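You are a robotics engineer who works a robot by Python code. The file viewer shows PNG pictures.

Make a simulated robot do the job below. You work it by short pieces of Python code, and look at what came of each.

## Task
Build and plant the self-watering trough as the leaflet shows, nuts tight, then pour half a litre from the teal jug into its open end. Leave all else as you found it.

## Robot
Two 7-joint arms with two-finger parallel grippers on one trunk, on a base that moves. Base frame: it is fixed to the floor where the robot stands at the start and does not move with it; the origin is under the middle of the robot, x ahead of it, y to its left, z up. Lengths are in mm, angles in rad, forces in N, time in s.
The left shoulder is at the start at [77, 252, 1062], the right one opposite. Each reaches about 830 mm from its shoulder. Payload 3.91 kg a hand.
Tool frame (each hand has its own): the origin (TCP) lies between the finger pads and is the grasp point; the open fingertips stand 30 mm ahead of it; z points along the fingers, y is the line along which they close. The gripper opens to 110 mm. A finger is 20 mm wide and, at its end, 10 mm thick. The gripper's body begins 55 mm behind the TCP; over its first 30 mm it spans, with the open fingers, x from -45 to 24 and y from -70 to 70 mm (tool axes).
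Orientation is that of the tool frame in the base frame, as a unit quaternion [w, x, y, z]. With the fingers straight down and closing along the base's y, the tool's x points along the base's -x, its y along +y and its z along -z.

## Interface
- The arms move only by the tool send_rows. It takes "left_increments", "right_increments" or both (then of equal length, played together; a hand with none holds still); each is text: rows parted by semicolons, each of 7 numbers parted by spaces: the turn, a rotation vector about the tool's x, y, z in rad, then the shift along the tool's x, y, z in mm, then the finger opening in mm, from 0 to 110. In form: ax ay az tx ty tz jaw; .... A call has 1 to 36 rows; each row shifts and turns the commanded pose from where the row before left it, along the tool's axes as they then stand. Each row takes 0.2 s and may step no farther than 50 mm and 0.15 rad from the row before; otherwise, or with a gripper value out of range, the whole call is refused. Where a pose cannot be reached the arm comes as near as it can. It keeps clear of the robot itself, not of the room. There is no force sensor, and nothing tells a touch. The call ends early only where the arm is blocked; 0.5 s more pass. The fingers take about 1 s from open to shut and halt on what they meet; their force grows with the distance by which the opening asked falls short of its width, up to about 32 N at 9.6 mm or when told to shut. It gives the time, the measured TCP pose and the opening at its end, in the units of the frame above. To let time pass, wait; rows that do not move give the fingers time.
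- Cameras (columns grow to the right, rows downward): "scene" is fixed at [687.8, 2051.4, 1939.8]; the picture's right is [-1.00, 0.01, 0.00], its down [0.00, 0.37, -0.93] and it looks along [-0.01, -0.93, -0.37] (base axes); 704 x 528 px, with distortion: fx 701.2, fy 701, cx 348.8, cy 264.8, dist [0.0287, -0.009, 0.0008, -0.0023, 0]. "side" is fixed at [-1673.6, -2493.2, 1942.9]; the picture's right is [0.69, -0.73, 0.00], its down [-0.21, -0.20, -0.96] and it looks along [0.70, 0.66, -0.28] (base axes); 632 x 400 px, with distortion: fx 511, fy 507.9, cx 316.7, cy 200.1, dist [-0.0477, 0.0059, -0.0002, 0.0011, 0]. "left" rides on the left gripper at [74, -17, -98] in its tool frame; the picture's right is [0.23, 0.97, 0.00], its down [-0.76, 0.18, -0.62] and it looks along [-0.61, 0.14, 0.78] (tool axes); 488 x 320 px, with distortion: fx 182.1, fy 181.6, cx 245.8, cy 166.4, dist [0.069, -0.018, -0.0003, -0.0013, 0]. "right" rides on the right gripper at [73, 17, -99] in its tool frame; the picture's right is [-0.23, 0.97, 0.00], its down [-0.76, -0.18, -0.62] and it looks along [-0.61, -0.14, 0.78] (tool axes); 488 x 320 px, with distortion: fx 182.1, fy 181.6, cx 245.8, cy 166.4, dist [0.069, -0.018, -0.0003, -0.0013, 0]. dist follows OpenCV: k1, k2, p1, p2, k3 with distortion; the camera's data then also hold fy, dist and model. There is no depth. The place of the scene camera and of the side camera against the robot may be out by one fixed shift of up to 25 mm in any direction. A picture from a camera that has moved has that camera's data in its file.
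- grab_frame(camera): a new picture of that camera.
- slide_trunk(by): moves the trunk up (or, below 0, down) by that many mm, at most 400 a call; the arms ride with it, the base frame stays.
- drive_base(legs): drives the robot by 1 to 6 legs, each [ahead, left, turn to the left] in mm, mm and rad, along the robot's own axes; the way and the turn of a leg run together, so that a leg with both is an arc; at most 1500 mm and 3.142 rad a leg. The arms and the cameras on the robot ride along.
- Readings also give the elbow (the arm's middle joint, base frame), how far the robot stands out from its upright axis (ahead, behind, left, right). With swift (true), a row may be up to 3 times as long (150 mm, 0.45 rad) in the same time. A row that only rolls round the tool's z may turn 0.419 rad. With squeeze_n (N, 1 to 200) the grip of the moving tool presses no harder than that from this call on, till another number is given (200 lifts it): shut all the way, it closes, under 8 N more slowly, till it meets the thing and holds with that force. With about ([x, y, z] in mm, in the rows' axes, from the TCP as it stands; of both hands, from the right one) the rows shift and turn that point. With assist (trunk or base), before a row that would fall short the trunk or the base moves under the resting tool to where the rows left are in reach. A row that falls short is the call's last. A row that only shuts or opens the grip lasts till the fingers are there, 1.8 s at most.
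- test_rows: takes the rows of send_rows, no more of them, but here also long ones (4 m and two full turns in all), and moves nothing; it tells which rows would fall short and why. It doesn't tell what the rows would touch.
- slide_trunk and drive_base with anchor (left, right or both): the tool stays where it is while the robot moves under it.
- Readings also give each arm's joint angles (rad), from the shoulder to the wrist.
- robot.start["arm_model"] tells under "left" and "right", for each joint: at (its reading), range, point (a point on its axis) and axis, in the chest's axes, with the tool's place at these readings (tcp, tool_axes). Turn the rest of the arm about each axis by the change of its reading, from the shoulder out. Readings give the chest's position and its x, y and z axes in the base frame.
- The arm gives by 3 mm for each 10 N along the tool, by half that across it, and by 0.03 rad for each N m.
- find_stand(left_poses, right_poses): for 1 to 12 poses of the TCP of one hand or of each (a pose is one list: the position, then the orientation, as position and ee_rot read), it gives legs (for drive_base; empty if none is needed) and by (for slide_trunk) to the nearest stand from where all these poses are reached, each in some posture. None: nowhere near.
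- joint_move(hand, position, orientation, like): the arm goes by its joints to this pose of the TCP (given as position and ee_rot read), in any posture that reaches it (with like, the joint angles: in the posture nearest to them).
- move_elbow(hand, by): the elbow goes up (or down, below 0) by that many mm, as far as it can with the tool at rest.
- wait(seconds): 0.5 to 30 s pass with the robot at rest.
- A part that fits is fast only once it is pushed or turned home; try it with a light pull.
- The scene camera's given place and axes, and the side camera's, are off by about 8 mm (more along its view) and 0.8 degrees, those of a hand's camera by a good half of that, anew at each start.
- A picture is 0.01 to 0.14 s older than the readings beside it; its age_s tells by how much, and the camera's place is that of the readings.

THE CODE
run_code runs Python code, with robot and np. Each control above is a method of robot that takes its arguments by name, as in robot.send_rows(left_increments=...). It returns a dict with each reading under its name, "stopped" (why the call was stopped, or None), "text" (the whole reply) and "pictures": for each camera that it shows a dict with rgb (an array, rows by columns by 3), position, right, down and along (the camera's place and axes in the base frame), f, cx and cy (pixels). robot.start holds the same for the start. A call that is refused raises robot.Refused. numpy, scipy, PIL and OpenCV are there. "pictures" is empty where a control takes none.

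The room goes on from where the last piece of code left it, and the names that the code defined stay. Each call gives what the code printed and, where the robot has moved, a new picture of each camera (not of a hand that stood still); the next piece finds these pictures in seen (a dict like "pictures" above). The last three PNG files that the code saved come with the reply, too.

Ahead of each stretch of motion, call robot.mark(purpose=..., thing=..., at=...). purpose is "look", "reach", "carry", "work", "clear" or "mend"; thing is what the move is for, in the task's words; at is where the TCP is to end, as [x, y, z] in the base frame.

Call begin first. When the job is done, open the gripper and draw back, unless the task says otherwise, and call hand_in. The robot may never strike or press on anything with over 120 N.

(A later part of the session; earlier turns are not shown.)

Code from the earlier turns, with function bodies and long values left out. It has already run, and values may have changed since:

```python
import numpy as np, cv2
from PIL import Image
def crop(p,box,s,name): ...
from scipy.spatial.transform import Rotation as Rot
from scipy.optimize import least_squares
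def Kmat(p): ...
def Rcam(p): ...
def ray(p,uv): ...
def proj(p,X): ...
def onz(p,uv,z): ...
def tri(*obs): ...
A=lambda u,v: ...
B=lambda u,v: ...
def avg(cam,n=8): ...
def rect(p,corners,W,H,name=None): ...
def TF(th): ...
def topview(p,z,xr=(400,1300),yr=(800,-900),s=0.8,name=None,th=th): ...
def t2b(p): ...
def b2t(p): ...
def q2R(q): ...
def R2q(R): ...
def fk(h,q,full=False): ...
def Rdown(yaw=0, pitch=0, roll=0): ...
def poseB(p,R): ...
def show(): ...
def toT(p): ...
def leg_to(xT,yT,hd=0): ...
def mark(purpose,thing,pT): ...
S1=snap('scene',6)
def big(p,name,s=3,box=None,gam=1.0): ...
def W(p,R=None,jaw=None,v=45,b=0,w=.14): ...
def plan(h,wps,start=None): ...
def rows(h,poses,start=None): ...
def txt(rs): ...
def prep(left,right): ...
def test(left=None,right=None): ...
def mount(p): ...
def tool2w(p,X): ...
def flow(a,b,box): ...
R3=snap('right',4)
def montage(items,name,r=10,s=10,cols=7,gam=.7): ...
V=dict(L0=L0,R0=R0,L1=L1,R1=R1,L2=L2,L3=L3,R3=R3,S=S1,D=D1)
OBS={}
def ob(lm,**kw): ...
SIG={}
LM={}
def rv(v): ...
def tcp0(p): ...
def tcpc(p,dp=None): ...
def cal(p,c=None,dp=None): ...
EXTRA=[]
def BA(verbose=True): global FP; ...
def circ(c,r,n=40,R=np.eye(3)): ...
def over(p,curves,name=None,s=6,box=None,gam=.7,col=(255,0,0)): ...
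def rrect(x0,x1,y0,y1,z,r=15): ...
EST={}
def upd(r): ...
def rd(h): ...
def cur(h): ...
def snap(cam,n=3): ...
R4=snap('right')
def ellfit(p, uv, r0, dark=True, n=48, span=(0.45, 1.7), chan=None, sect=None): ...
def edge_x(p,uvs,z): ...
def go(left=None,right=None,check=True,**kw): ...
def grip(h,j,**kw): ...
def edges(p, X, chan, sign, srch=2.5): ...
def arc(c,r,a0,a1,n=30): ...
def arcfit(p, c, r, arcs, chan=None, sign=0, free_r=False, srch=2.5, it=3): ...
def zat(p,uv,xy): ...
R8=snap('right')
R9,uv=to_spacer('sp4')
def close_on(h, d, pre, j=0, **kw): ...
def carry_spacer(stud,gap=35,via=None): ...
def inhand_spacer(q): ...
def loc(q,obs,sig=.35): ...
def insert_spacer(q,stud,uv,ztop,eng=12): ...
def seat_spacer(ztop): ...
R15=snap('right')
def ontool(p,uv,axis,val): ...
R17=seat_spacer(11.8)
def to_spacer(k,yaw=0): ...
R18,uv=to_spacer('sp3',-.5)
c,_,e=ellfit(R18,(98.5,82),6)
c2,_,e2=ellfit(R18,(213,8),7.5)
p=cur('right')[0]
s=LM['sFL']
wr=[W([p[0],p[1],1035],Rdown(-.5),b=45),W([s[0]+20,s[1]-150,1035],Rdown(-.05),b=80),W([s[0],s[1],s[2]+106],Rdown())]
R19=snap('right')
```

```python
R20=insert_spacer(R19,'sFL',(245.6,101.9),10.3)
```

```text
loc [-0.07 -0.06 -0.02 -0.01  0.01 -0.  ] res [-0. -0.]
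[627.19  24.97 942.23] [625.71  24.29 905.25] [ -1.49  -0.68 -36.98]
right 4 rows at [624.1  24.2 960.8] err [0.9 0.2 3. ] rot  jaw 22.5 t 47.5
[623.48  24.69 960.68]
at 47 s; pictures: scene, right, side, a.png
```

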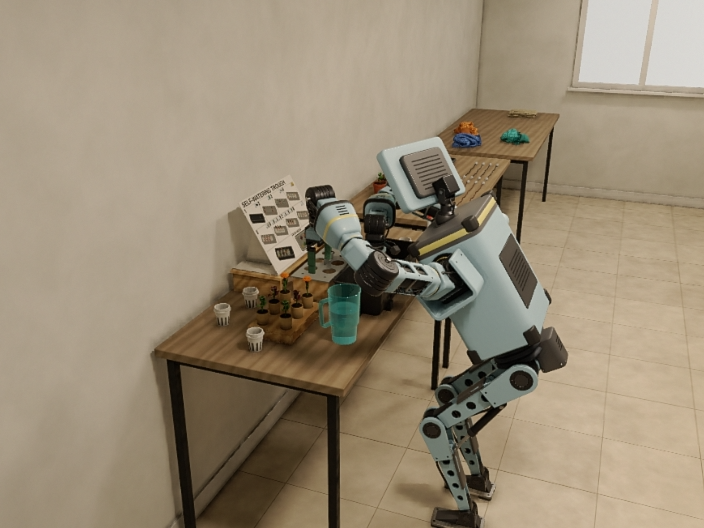

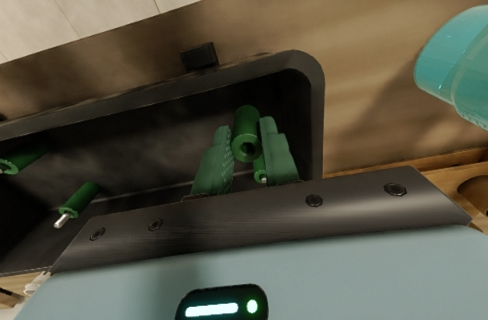

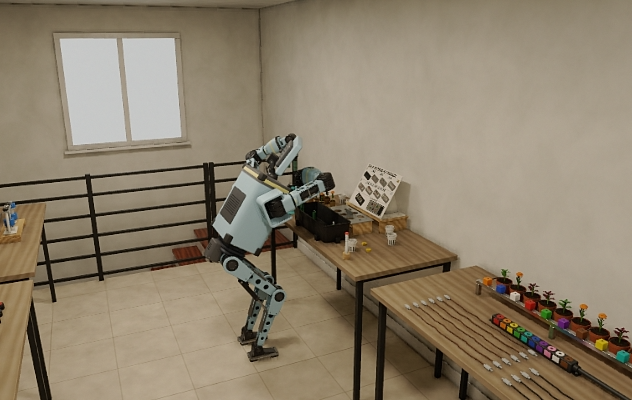

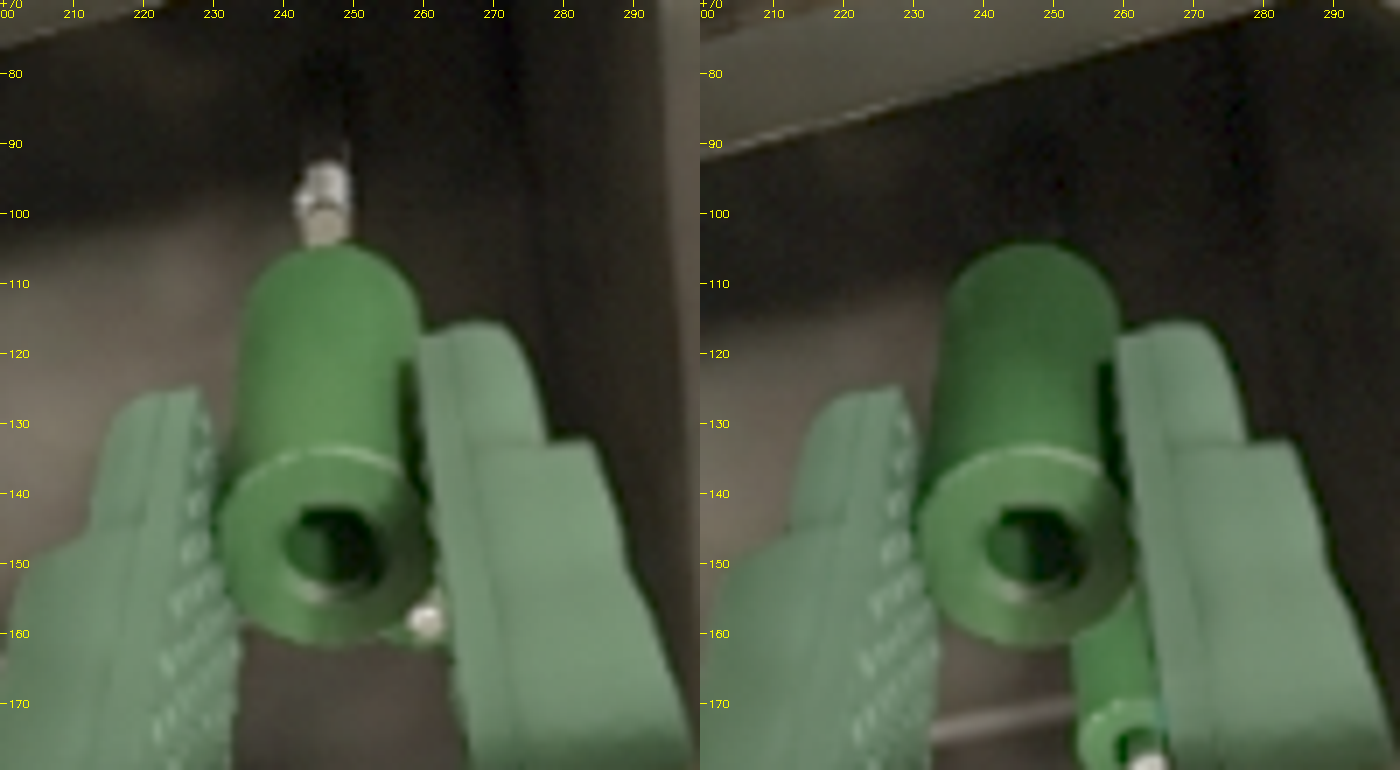

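```python
R21=seat_spacer(10.3)
p=cur('right')[0]
hc=(LM['pFL']+LM['pFR']+LM['pBL']+LM['pBR'])/4; print(hc)
wr=[W([p[0],p[1],1000],Rdown(),b=35),W([hc[0],hc[1],1020],Rdown(-np.pi/2),jaw=44)]
mark('reach','deck',[hc[0],hc[1],937]); go(right=wr); show()
R22=snap('right',4)
big(R21,'a.png',6,(190,80,310,200),.55)
over(R22,[circ(LM[k],5) for k in('pFL','pFR','pBL','pBR')],'b.png',3.2)
```

```text
right 4 rows at [625.4  22.6 892.2] err [ 1.9 -2.5 -1.6] rot  jaw 22.5 t 48.6
right jaw 38.2 [625.6  22.4 892. ]
[ 878.52 -162.18  904.51]
right 14 rows at [ 878.4 -161.1 1023.4] err [-0.1  1.1  3.4] rot [ 5. -3.  5.] jaw 43.8 t 53.1
left [ 686.5  345.1 1142.5] z [ 0.03 -0.01 -1.  ] y [-0.01  1.   -0.01] jaw 110.1 q [2.964, 1.121, -1.791, 1.716, 2.011, -2.011, 0.658] elb [ 451.  489. 1183.]
right [ 878.4 -161.1 1023.4] z [ 0.    0.01 -1.  ] y [1.   0.01 0.  ] jaw 43.8 q [2.531, 0.267, -1.81, 1.087, -1.175, 1.634, -0.784] elb [ 643. -361. 1183.]
base [259.5 -53.2   0. ] 0.009 chest [ 320.  -49. 1072.] t 53.1
at 53 s; pictures: scene, right, side, a.png, b.png
```

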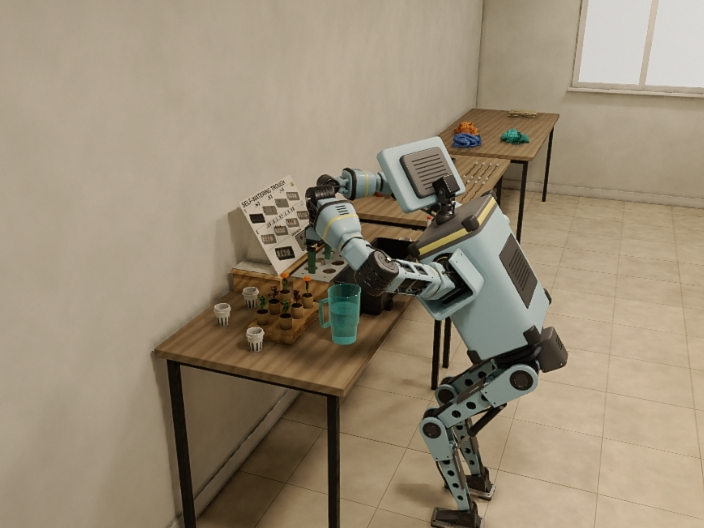

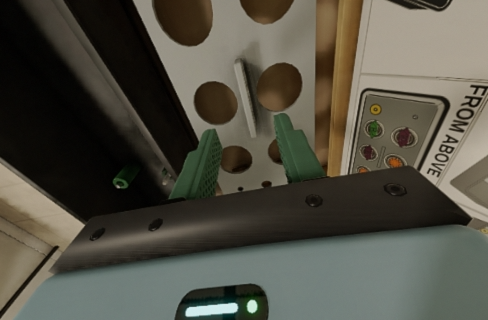

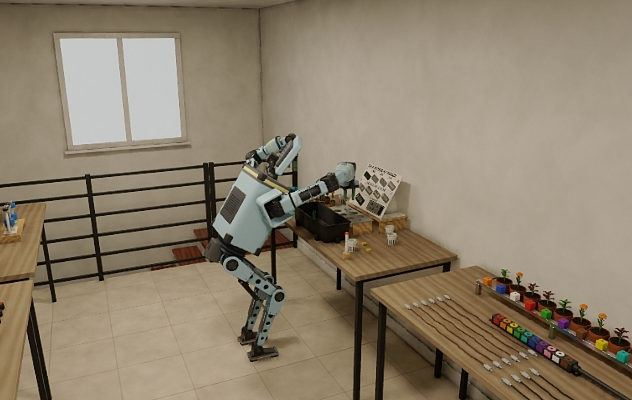

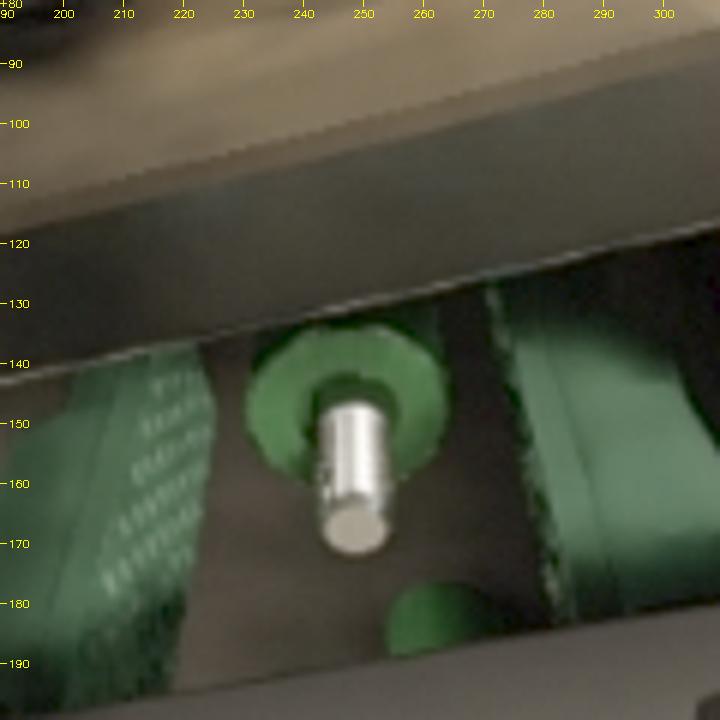

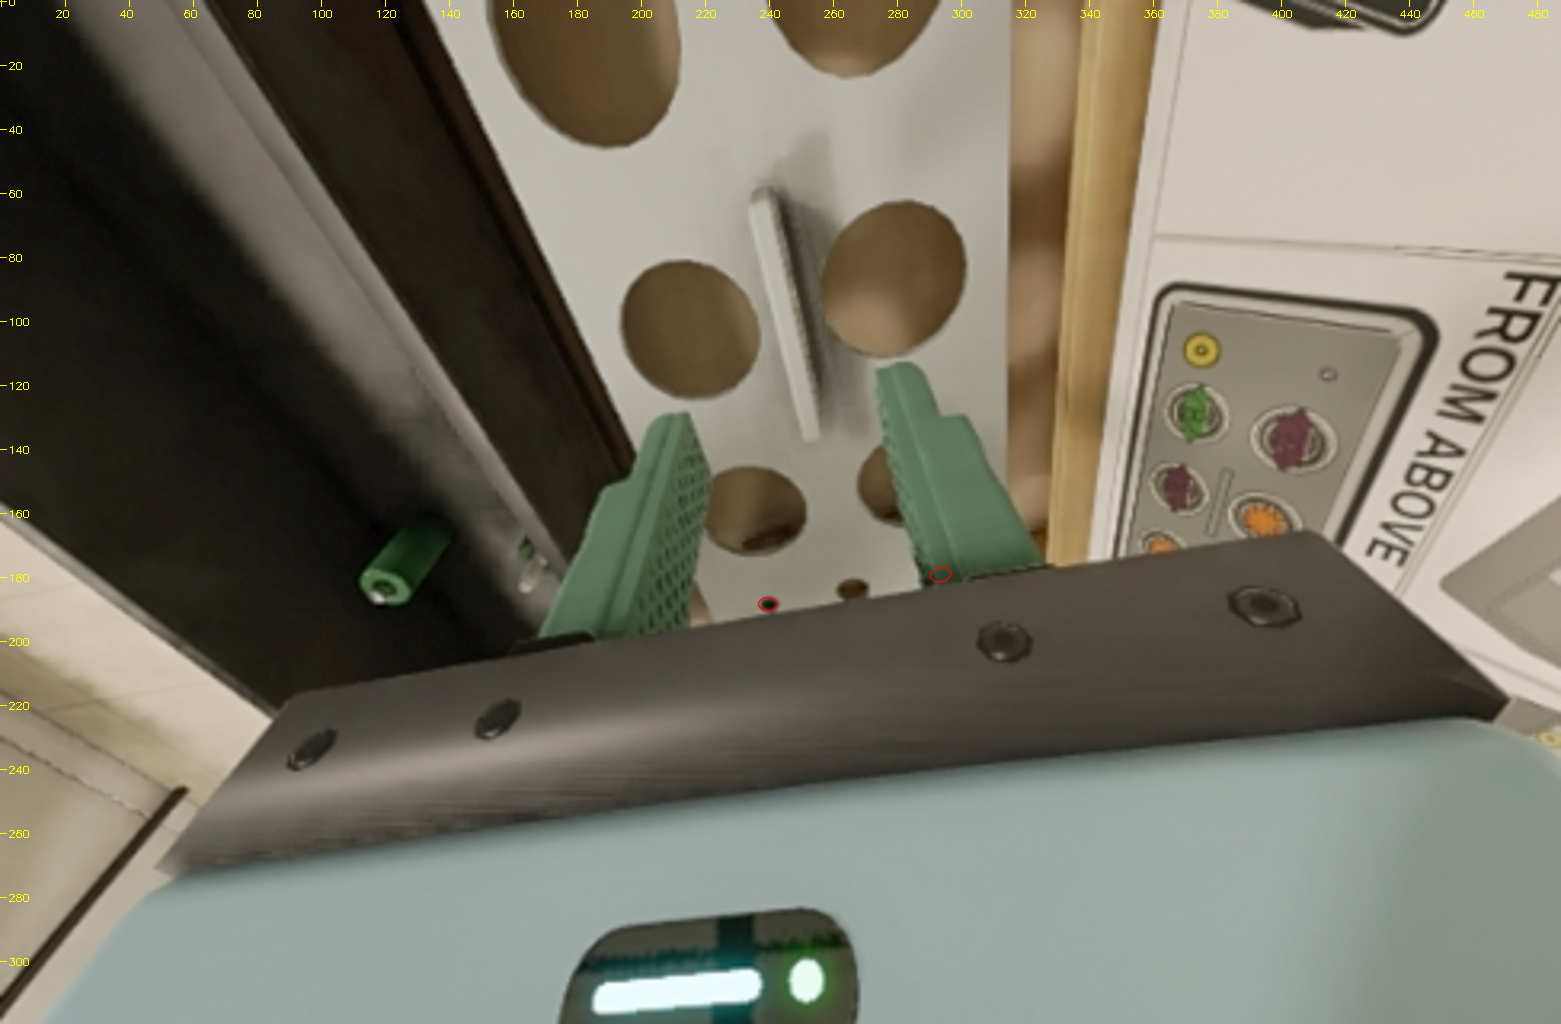

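```python
V['R21']=R21;ob('sFL',R21=(248.4,167.5));V['R19']=R19;ob('sFL',R19=(245.6,101.9));ob('sBL',R19=(260.5,158.7));ob('sFR',R19=(30.5,147.3));ob('sBR',R19=(81.5,199.3));SIG[('sFR','R19')]=SIG[('sBR','R19')]=.6
V['R22']=R22;ob('pFR',R22=(239.6,188.4));ob('pG',R22=(265.9,183.8));ob('sFR',R22=(117,186.5));SIG[('sFR','R22')]=.6
V['R8']=R8;ob('sFR',R8=(246.7,158.6))
montage([(f'{a} {k}',V[k],uv) for (a,k),uv in OBS.items() if k in('R21','R19','R22','R8','R15','R11','R13')],'a.png')
z=LM['pG'][2]
for n,c,arcs in[('FL',[839,-78],[(190,350)]),('BL',[918,-78],[(200,340)]),('FM',[839,-162],[(0,350)]),('BM',[918,-162],[(0,350)]),('FR',[839,-246],[(-110,130)])]:
    print(n,arcfit(R22,[*c,z],26,arcs,None,0,True,srch=4))
q=cal(R22)
print('front edge',[onz(q,uv,z).round(1) for uv in[(139,10),(196,135)]],'back edge',[onz(q,uv,z).round(1) for uv in[(315,10),(314,150)]])
for zz in(930,935,940): print(zz,[onz(q,uv,zz).round(1) for uv in[(233.5,64),(241.5,62),(250.5,137.5),(256,136.5)]])
hh=[zat(S1,(323,259.5),[879,-122]),zat(S1,(331.5,252.3),[879,-202])];print(hh)
big(R22,'b.png',9,(215,45,285,145))
```

```text
FL (array([840.36, -77.44, 904.5 ]), np.float64(26.296719571443436), 0.09)
BL (array([915.6 , -79.15, 904.5 ]), np.float64(24.489806787642195), 0.15)
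FM (array([ 840.75, -162.7 ,  904.5 ]), np.float64(25.89664539262368), 0.22)
BM (array([ 916.43, -161.65,  904.5 ]), np.float64(25.409769048895598), 0.26)
FR (array([ 840.89, -247.8 ,  904.5 ]), np.float64(26.073211494314045), 0.16)
front edge [array([803. , -70. , 904.5]), array([ 802.1, -195.8,  904.5])] back edge [array([ 954.7, -104.1,  904.5]), array([ 955.8, -256.1,  904.5])]
930 [array([ 875.5, -123.2,  930. ]), array([ 883.1, -123.3,  930. ]), array([ 874.8, -201.5,  930. ]), array([ 881.5, -201.7,  930. ])]
935 [array([ 876. , -122.5,  935. ]), array([ 883.4, -122.6,  935. ]), array([ 875.3, -198.7,  935. ]), array([ 881.8, -198.9,  935. ])]
940 [array([ 876.5, -121.7,  940. ]), array([ 883.7, -121.8,  940. ]), array([ 875.8, -196. ,  940. ]), array([ 882.1, -196.1,  940. ])]
[array([ 882.43, -120.47,  926.48]), array([ 881.  , -201.14,  926.55])]
at 53 s; pictures: a.png, b.png
```

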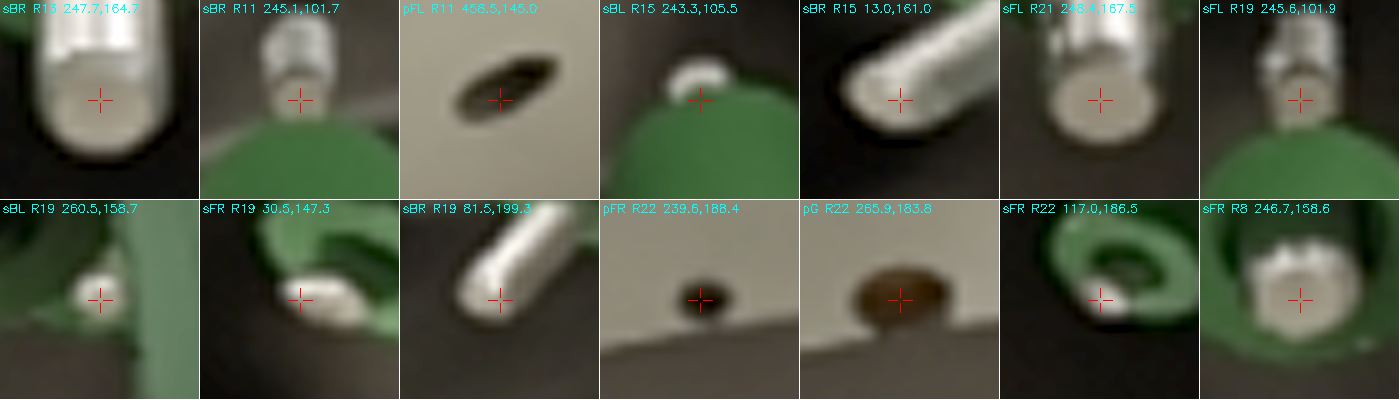

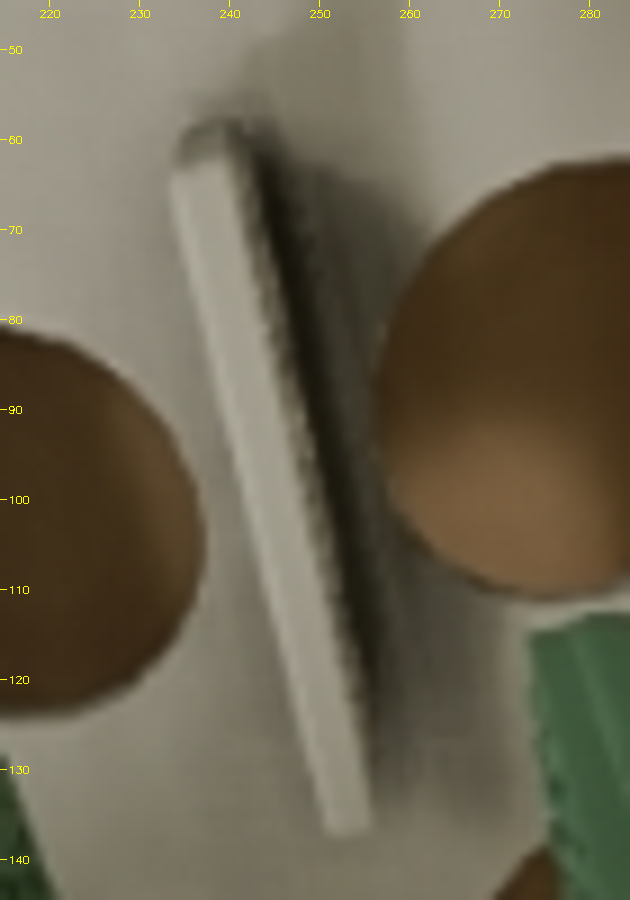

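```python
ob('sFR',R19=(33,148.3),R22=(117,186.8));ob('sBR',R19=(80.6,198.8),R15=(12,161.2));ob('pFR',R22=(240,188.5));ob('pG',R22=(266.1,183.8));ob('pFL',R11=(459.2,143.8));ob('sFL',R21=(248.8,167.8))
def rectcon(L):
    r=[]
    for a in('s','p'):
        FL,FR,BL,BR=[L[a+k][:2] for k in('FL','FR','BL','BR')]
        r+=list((FL+BR-FR-BL)/.1); r.append((np.linalg.norm(FL-BR)-np.linalg.norm(FR-BL))/.1)
    r.append((np.linalg.norm(L['sFL'][:2]-L['sFR'][:2])-np.linalg.norm(L['pFL'][:2]-L['pFR'][:2]))/.1)
    r.append((np.linalg.norm(L['sFL'][:2]-L['sBL'][:2])-np.linalg.norm(L['pFL'][:2]-L['pBL'][:2]))/.1)
    r+=list((L['pG'][:2]-(L['pFR'][:2]+L['pBR'][:2])/2)/.3)
    return np.array(r)
EXTRA[:]=[rectcon]
BA(['sFL','sFR','sBL','sBR','pFL','pFR','pBL','pBR'])
def frame(a):
    FL,FR,BL,BR=[LM[a+k] for k in('FL','FR','BL','BR')]; c=(FL+FR+BL+BR)/4; d=(FL+BL-FR-BR)/2; return c,np.arctan2(-d[0],d[1]),np.linalg.norm(d[:2]),np.linalg.norm((FL-BL)[:2])
print(frame('s'),frame('p'))
hc,ha,_,_=frame('p'); EST['right']=tcpc(R22)
go(right=[W([hc[0],hc[1],965],Rdown(-np.pi/2+ha),jaw=30,b=10),W([hc[0],hc[1],938.5],v=20)])
R23=snap('right',4); t,R=tcpc(R23); print(t,Rot.from_matrix(R@Rdown(-np.pi/2+ha).T).as_rotvec()*1000)
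def deckcurves(c,a):
    Rz=TF(a); o=[circ(c+Rz@[dx,dy,0],26) for dx in(-38,38) for dy in(-85,0,85)]
    o+=[circ(c+Rz@[dx,dy,0],5) for dx in(-45,45) for dy in(-144,144)]
    o+=[c+np.linspace([dx,-181,0],[dx,181,0],60)@Rz.T for dx in(-76.5,76.5)]+[c+np.linspace([-76.5,dy,0],[76.5,dy,0],30)@Rz.T for dy in(-181,181)]
    o+=[c+np.array([[-4,-40,24],[4,-40,24],[4,40,24],[-4,40,24],[-4,-40,24]])@Rz.T]
    return o
over(R23,deckcurves(hc,ha),'a.png',3.2,(0,0,488,230))
```

```text
big cFR R3 [0.65 0.66]
cost 53.2 n 190 FP [-0.12  1.    0.09]
left [-0.95 -0.2  -8.55  3.85  1.85  3.35] +- [0.6 0.4 0.9 2.5 1.6 1.2]
right [-5.48 -0.83 -0.79 -1.68 -1.82  1.65] +- [0.5 0.3 0.9 1.8 1.3 1.3]
scene [ -1.5    0.03   5.75 -14.33  -3.22   4.77] +- [8.  6.6 8.2 2.6 2.7 3.2]
side [ -1.02 -15.83 -15.1    0.17  -0.84  -0.19] +- [12.3 12.3 15.3  4.3  4.2  5.2]
sFL [625.9  24.8 905.4] [0.6 0.3 1. ]
sFR [ 627.7 -263.9  891.9] [0.5 0.3 1. ]
sBL [715.6  25.4 891.9] [0.6 0.3 1. ]
sBR [ 717.4 -263.3  905.4] [0.5 0.3 1. ]
pFL [832.7 -18.2 904.7] [0.7 0.4 1. ]
pFR [ 834.  -307.   904.7] [0.5 0.4 1. ]
pBL [922.4 -17.8 904.8] [0.7 0.5 1. ]
pBR [ 923.7 -306.6  904.7] [0.5 0.4 1. ]
(array([ 671.63, -119.25,  898.66]), np.float64(0.006351762850126692), np.float64(288.7263357497293), np.float64(89.69355109882862)) (array([ 878.16, -162.4 ,  904.72]), np.float64(0.004555790796491534), np.float64(288.7293713558765), np.float64(89.70705577477199))
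right 3 rows at [ 879.1 -163.8  937.7] err [ 0.9 -1.4 -0.8] rot [-8.  3.  3.] jaw 29.9 t 54.1
[ 878.35 -164.09  937.81] [-9.05  3.44  2.06]
at 54 s; pictures: scene, right, side, a.png
```

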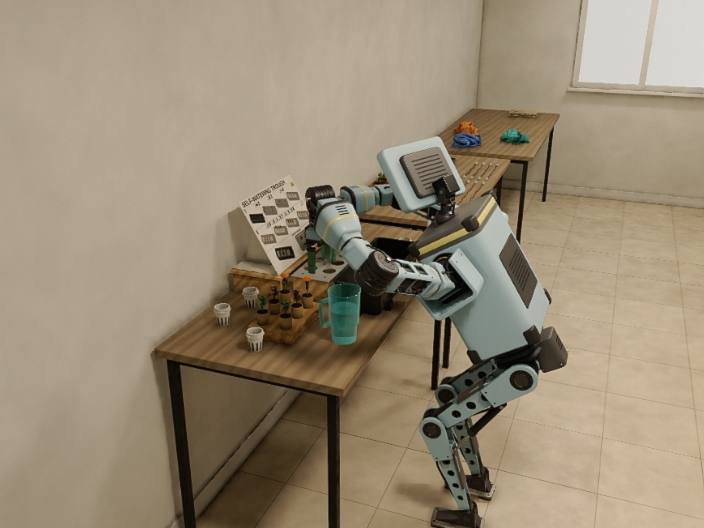

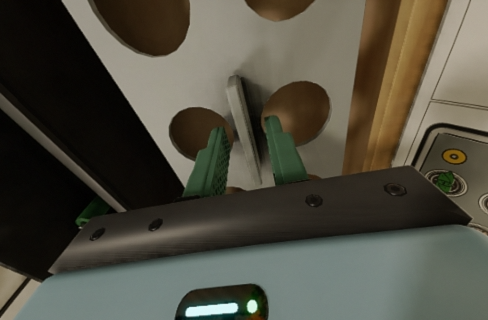

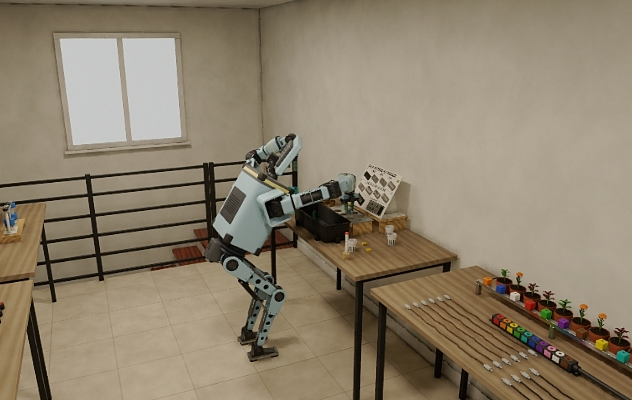

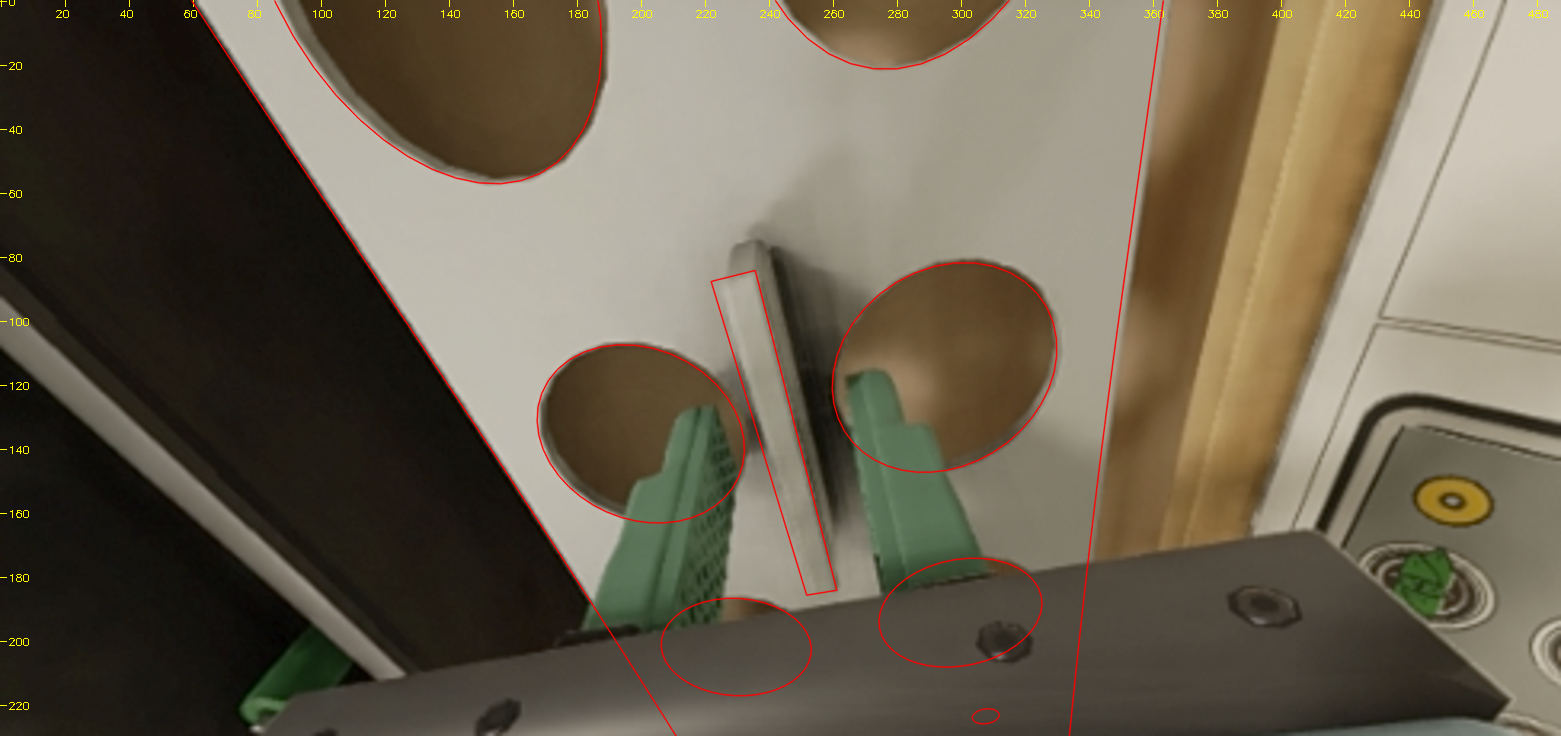

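```python
def fitdeck(p,c,Rd,srch=3,verbose=True,free=(0,1,2,3,4,5)):
    # fit deck pose to the edges of the cup holes and long sides
    q=cal(p); c=np.array(c,float)
    segs=[arc([-38,85,0],26,190,350),arc([38,85,0],26,215,325,16),arc([-38,0,0],26,60,290),arc([38,0,0],26,-110,120),np.linspace([-76.5,70,0],[-76.5,-70,0],30),np.linspace([76.5,50,0],[76.5,-70,0],30)]
    for it in range(3):
        Xs=[];Es=[];Ns=[]
        for S in segs:
            X=c+S@Rd.T; u=proj(q,X); E,w=edges(p,X,None,0,srch if it==0 else 1.5); t=np.gradient(u,axis=0);t/=np.linalg.norm(t,axis=1)[:,None]
            ok=(u[:,1]>2)&(u[:,0]>2)&(u[:,0]<485)&(w>.3)
            Xs.append(S[ok]);Es.append(E[ok]);Ns.append(np.c_[t[:,1],-t[:,0]][ok])
        Xs,Es,Ns=map(np.vstack,(Xs,Es,Ns))
        def f(x): return np.r_[((proj(q,c+x[:3]+Xs@(rv(x[3:]/1000)@Rd).T)-Es)*Ns).sum(1),x*np.array([0.01 if i in free else 100 for i in range(6)])]
        s=least_squares(f,np.zeros(6),loss='soft_l1',f_scale=.3); c=c+s.x[:3];Rd=rv(s.x[3:]/1000)@Rd
    if verbose: print('deck',c,Rot.from_matrix(Rd).as_rotvec()*1000,'res',np.median(np.abs(s.fun[:-6])).round(2),len(Xs))
    return c,Rd
c23,Rd23=fitdeck(R23,hc,TF(ha))
print('hole',arcfit(R4,LM['pFR'],5.3,[(0,350)],None,0,True),arcfit(R9,LM['pBR'],5.3,[(0,350)],None,0,True),arcfit(R3,LM['pG'],9,[(0,350)],None,0,True))
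grip('right',0)
R24=snap('right',4); c24,Rd24=fitdeck(R24,hc,TF(ha)); t,R=tcpc(R24)
print('bias',c23-hc)
DK=(R.T@(c24-t),R.T@Rd24); print(DK[0])
sc,sa,_,_=frame('s')
def tcp_for_deck(c,Rd):
    R=Rd@DK[1].T; return np.array(c)-R@DK[0],R
p1,R1_=tcp_for_deck([sc[0],sc[1],968],TF(sa)); p2,_=tcp_for_deck([sc[0],sc[1],922],TF(sa))
mark('carry','deck',tcp_for_deck([sc[0],sc[1],888],TF(sa))[0])
go(right=[W([t[0]-8,t[1],p1[2]],R1_,b=25,v=30),W(p1,v=40)])
R25=snap('right',4); t,R=tcpc(R25); c25,Rd25=fitdeck(R25,t+R@DK[0],R@DK[1]); print(R.T@(c25-t))
over(R25,deckcurves(c25,Rot.from_matrix(Rd25).as_rotvec()[2]),'a.png',3.2,(0,0,488,230))
L6=snap('left',4); over(L6,deckcurves(c25,Rot.from_matrix(Rd25).as_rotvec()[2]),'b.png',7,(0,0,150,130))
```

```text
deck [ 879.37 -162.26  905.12] [-5.41  6.57  6.89] res 0.21 155
hole (array([ 833.83, -307.25,  904.65]), np.float64(4.977186361386021), 0.08) (array([ 923.59, -306.98,  904.75]), np.float64(4.9783805453649075), 0.09) (array([ 879.04, -306.53,  904.68]), np.float64(8.480214477630067), 0.13)
right jaw 7.4 [ 877.2 -164.9  938.4]
deck [ 876.5  -162.55  904.79] [-1.77  5.19  5.37] res 0.21 159
bias [1.2  0.14 0.4 ]
[ 2.3   0.15 32.7 ]
right 7 rows at [ 675.1 -120.  1000.3] err [ 3.7  1.4 -0.4] rot [-5. -2.  1.] jaw 7.4 t 56.8
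deck [ 675.16 -117.81  967.81] [-2.52  6.77  4.4 ] res 0.3 158
[ 2.47  0.37 32.33]
at 57 s; pictures: scene, right, side, a.png, b.png
```

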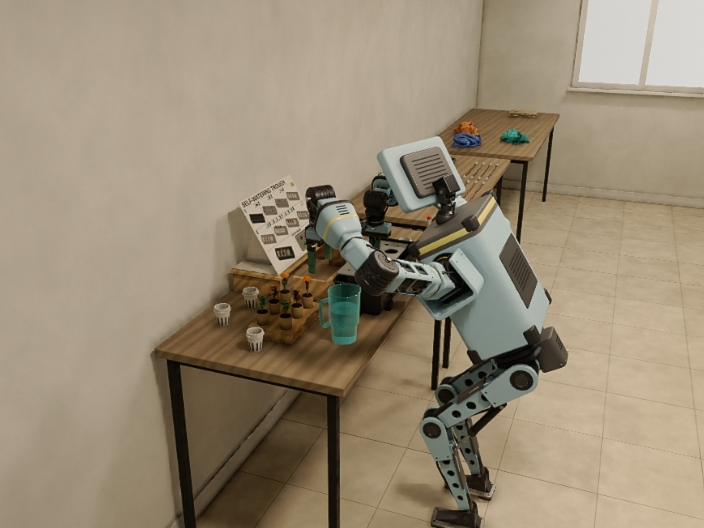

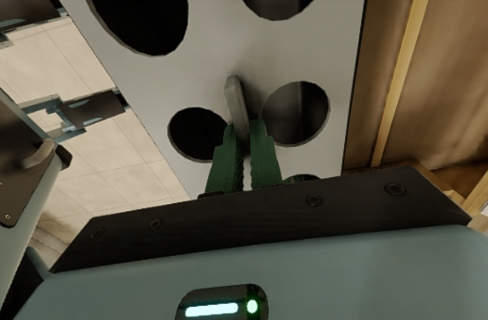

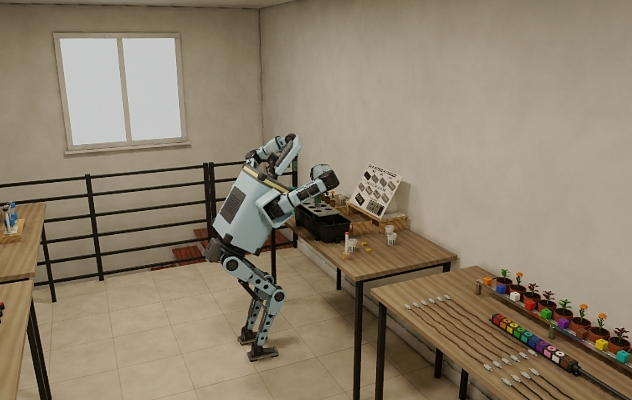

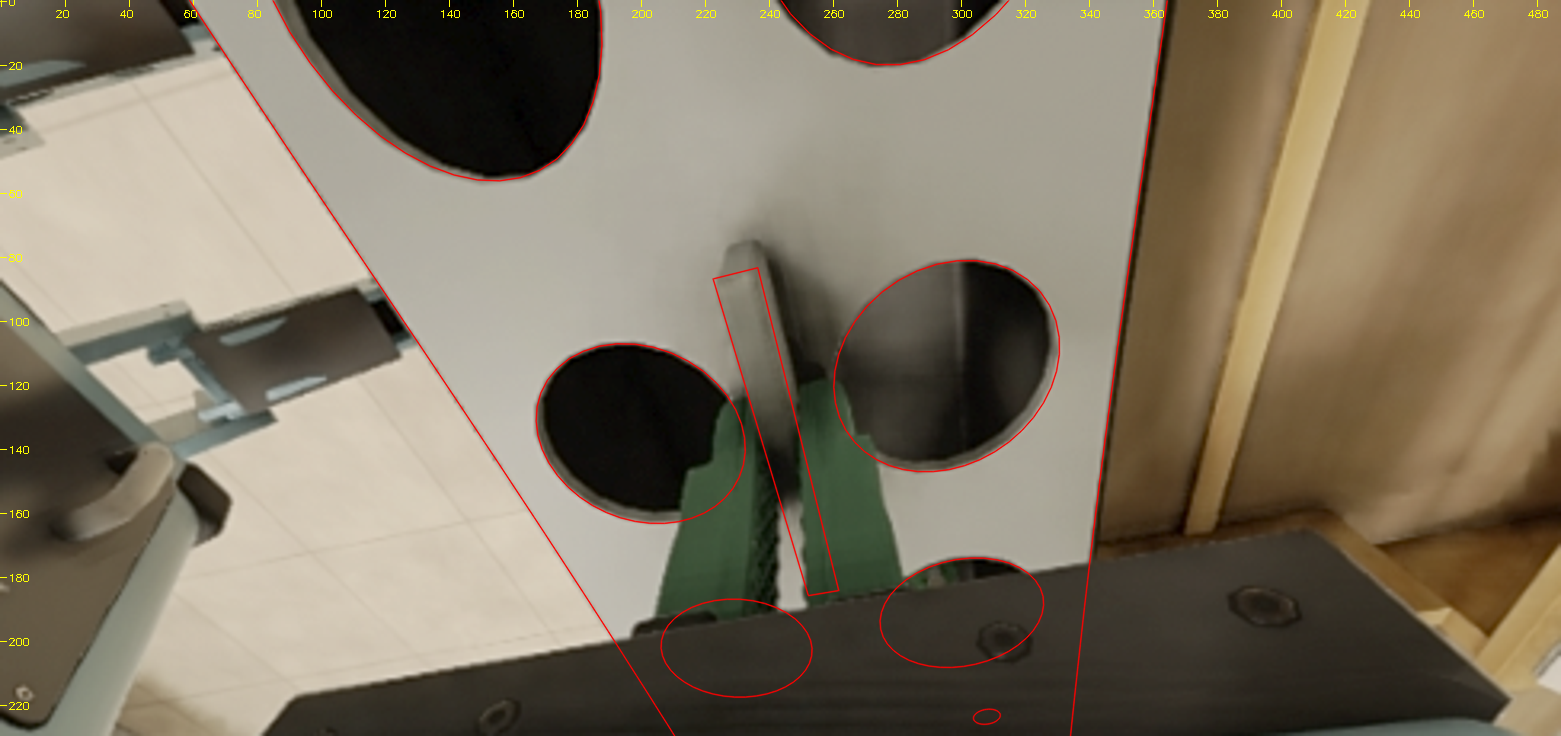

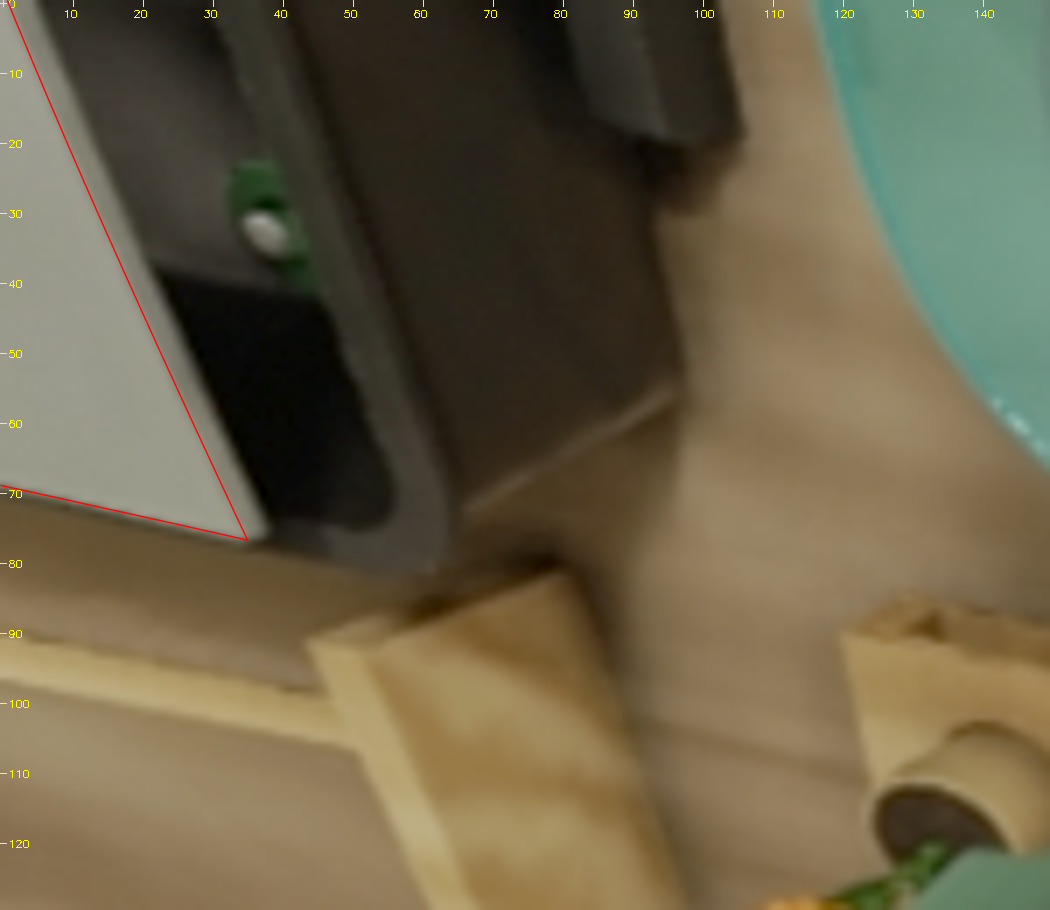

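```python
t,R=tcpc(R25); EST['right']=(t,R)
# in-hand pose: rib is centred and parallel between the pads; tilt as at the grasp
t23,R23_=tcpc(R23);t24,R24_=tcpc(R24)
print(R23_.T@(c23-t23),Rot.from_matrix(R23_.T@Rd23@(R.T@Rd25).T).as_rotvec()*1000, Rot.from_matrix(R24_.T@Rd24@(R.T@Rd25).T).as_rotvec()*1000)
Rin=R.T@rv(np.array([5.4,-6.6,-1.2])/1000)@Rd25
DK=(np.array([2.2,.2,32.8]),Rin)
print('deck now',t+R@DK[0],Rot.from_matrix(R@DK[1]).as_rotvec()*1000)
p2,R2_=tcp_for_deck([sc[0],sc[1],914.5],TF(sa))
go(right=[W(p2+[0,0,28],R2_,b=10,v=25),W(p2,v=15)])
R26=snap('right',4);L7=snap('left',6);S7=snap('scene',6); t,R=tcpc(R26)
c=t+R@DK[0]; a=Rot.from_matrix(R@DK[1]).as_rotvec(); print('deck now',c,a*1000,'studs',sc,sa); fitdeck(R26,c,R@DK[1])
over(R26,deckcurves(c,a[2]),'a.png',3.2,(0,0,488,230),.55)
over(L7,deckcurves(c,a[2])+[circ(LM['sBL'],3.5)],'b.png',10,(0,0,100,100))
over(S7,deckcurves(c,a[2]),'c.png',10,(320,220,430,310),.6)
```

```text
[ 2.12  1.14 32.67] [-6.12 -2.65 -3.16] [-6.66 -0.23 -1.96]
deck now [ 675.   -118.08  967.34] [2.87 0.16 3.21]
right 3 rows at [ 671.2 -119.9  947.6] err [-0.2  1.2  0.3] rot [ 4. -2. -2.] jaw 7.4 t 57.8
deck now [ 671.57 -117.81  914.47] [ 4.81 -0.08  3.21] studs [ 671.63 -119.25  898.66] 0.006351762850126692
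deck [ 671.52 -117.65  914.57] [ 0.39 -2.52  6.18] res 0.2 160
at 58 s; pictures: scene, right, side, a.png, b.png, c.png
```

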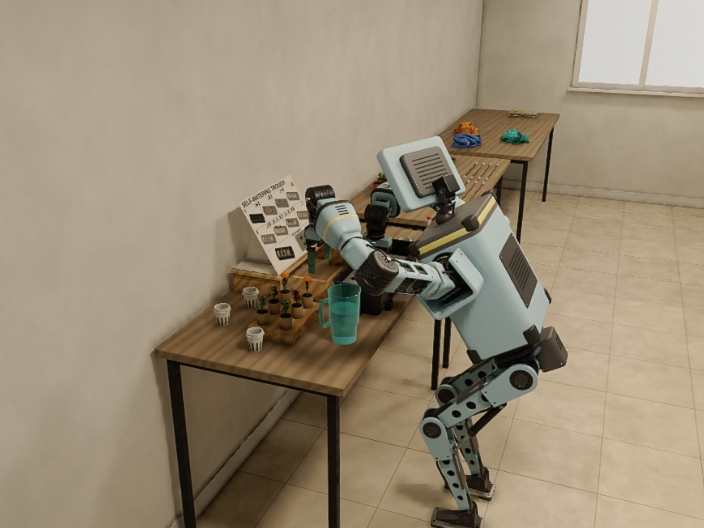

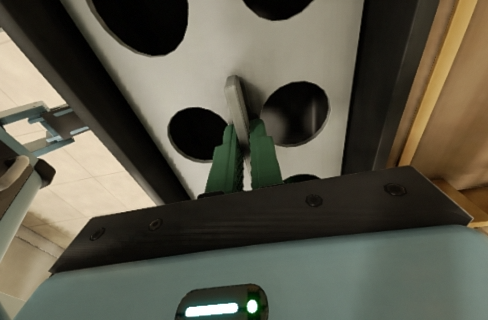

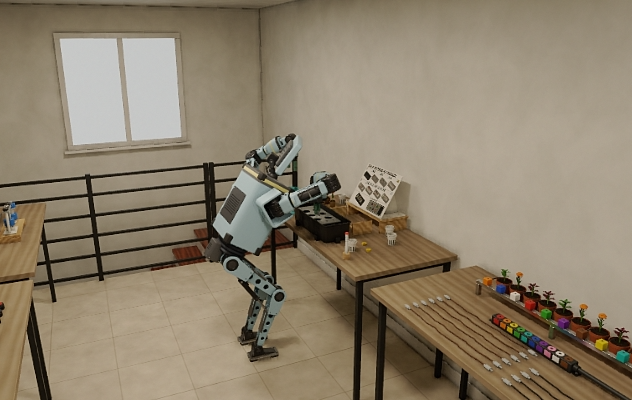

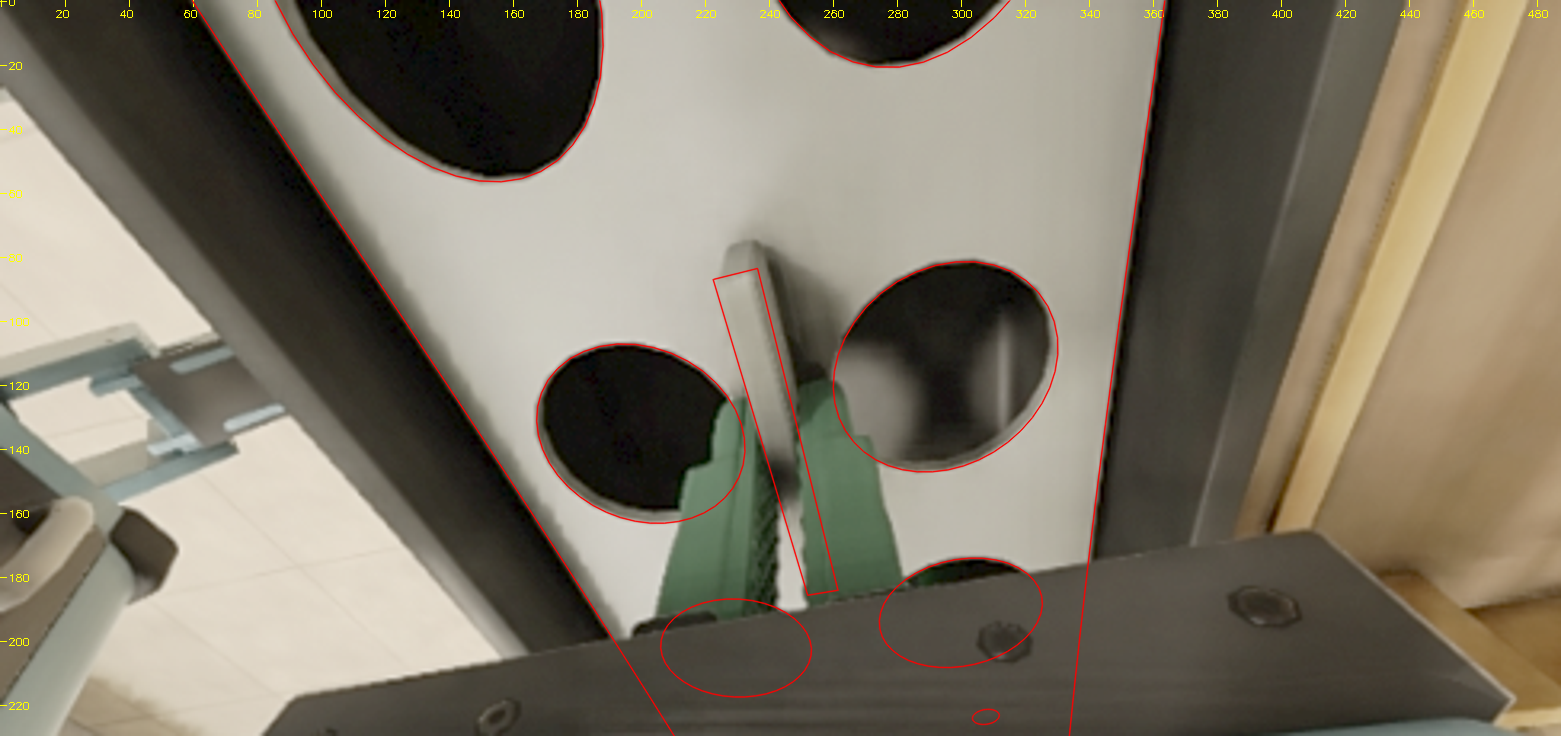

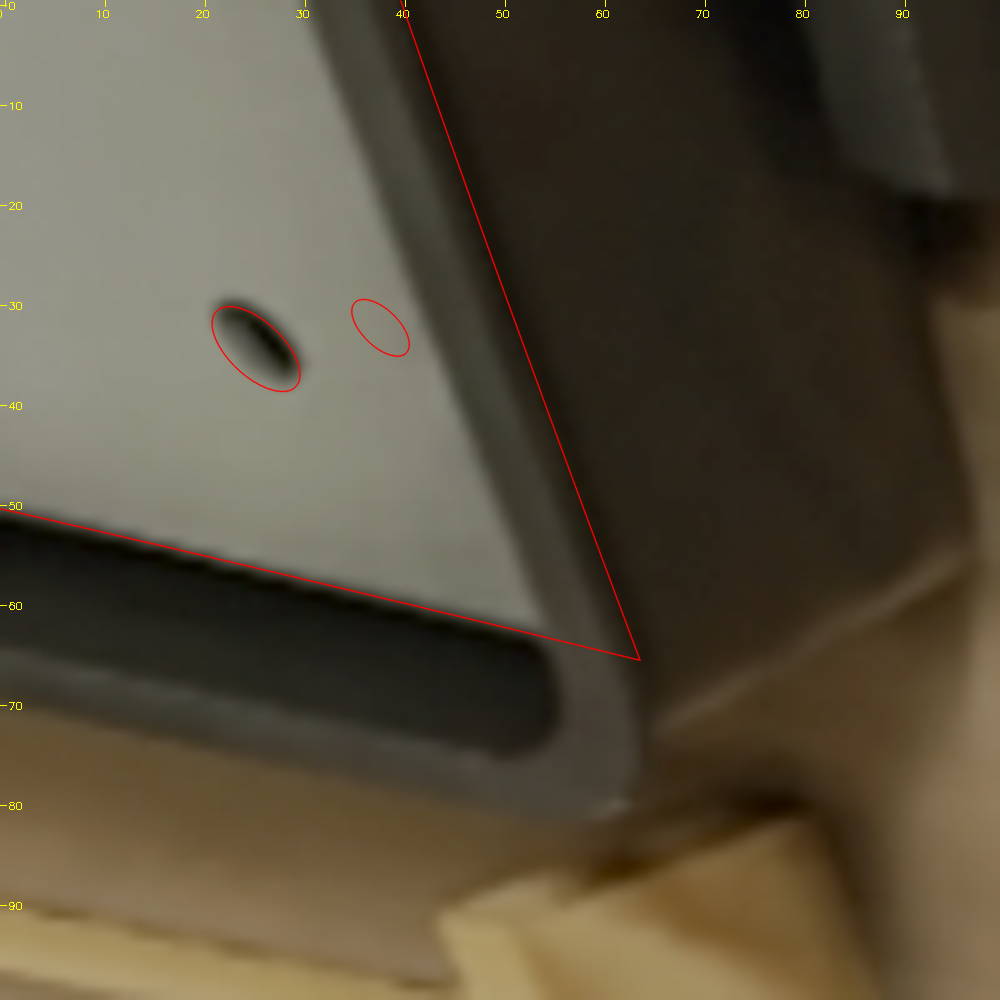

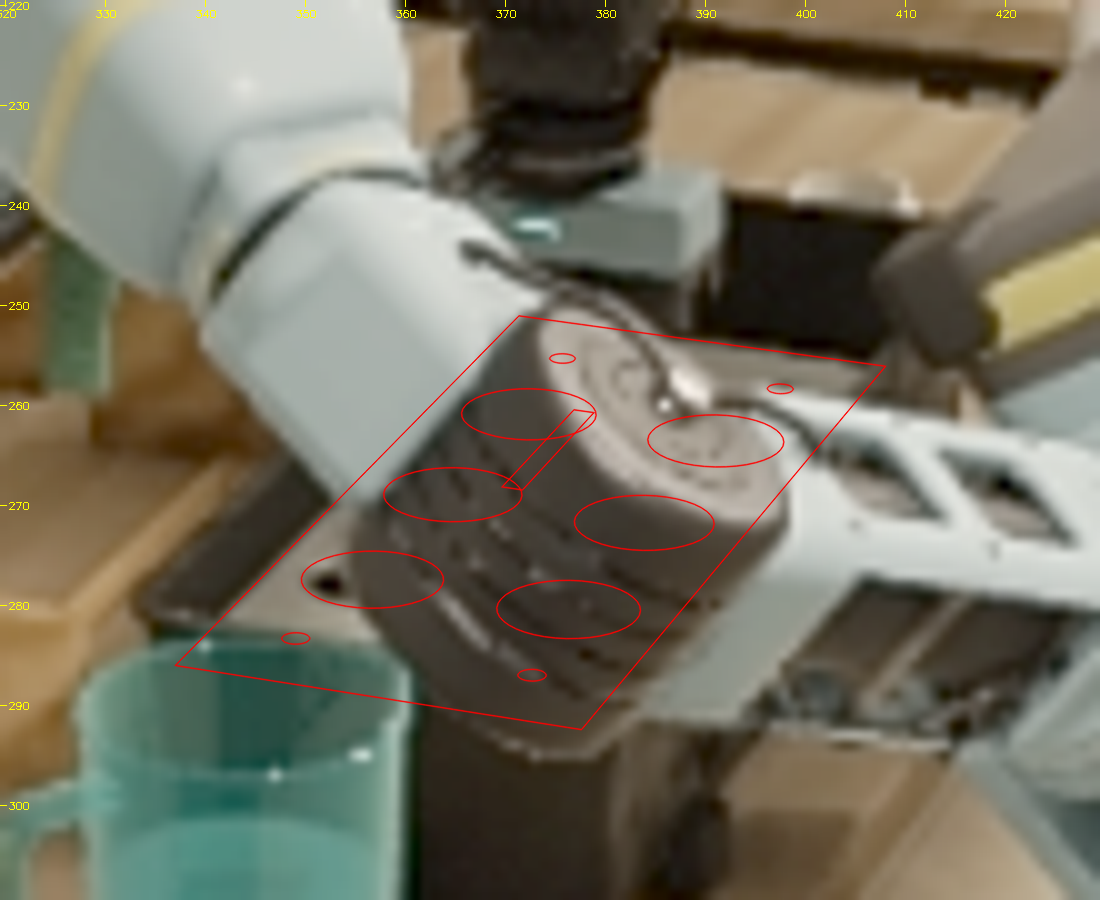

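```python
sh=flow(L6,L7,(58,40,120,110)); print('shift',sh)
g=L6['rgb'][28:39,32:44].astype(float); w=np.clip(g[...,2]-60,0,None); st=np.array([(w.sum(0)*np.arange(32,44)).sum(),(w.sum(1)*np.arange(28,39)).sum()])/w.sum(); print('stud px L6',st)
hole=arcfit(L7,c+TF(a[2])@[44.85,144.4,0.7],5,[(0,350)],None,0,False,srch=1.5); print('hole',hole)
print('stud',onz(cal(L7),st+sh,LM['sBL'][2]-1),LM['sBL'])
def line_x(p,x,z,y0,y1,srch=3):
    E,w=edges(p,np.linspace([x,y0,z],[x,y1,z],30),None,0,srch); X=np.array([onz(cal(p),e,z) for e in E]); k=np.polyfit(X[:,1]-sc[1],X[:,0],1); return k[1].round(2),(-k[0]*1000).round(1),np.std(X[:,0]-np.polyval(k,X[:,1]-sc[1])).round(2)
for z in(938,941):
    f_=line_x(R26,576,z,-55,-165,5);b_=line_x(R26,767.5,z,-75,-165,5); print(z,f_,b_,(f_[0]+b_[0])/2)
z=c[2];f_=line_x(R26,595,z,-50,-170,2);b_=line_x(R26,748,z,-70,-170,2); print('deck',f_,b_,(f_[0]+b_[0])/2)
```

```text
shift [-0.16 -0.3 ]
stud px L6 [37.29 31.74]
hole (array([714.59,  27.83, 915.17]), 5, 0.34)
stud [714.79  24.4  890.94] [715.56  25.4  891.94]
938 (np.float64(577.94), np.float64(16.6), np.float64(1.26)) (np.float64(768.4), np.float64(-1.0), np.float64(0.86)) 673.1700000000001
941 (np.float64(579.41), np.float64(15.9), np.float64(2.49)) (np.float64(766.33), np.float64(8.0), np.float64(0.93)) 672.87
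deck (np.float64(594.98), np.float64(4.0), np.float64(0.06)) (np.float64(748.31), np.float64(4.4), np.float64(0.08)) 671.645
at 58 s; pictures: none, as the robot has not moved
```

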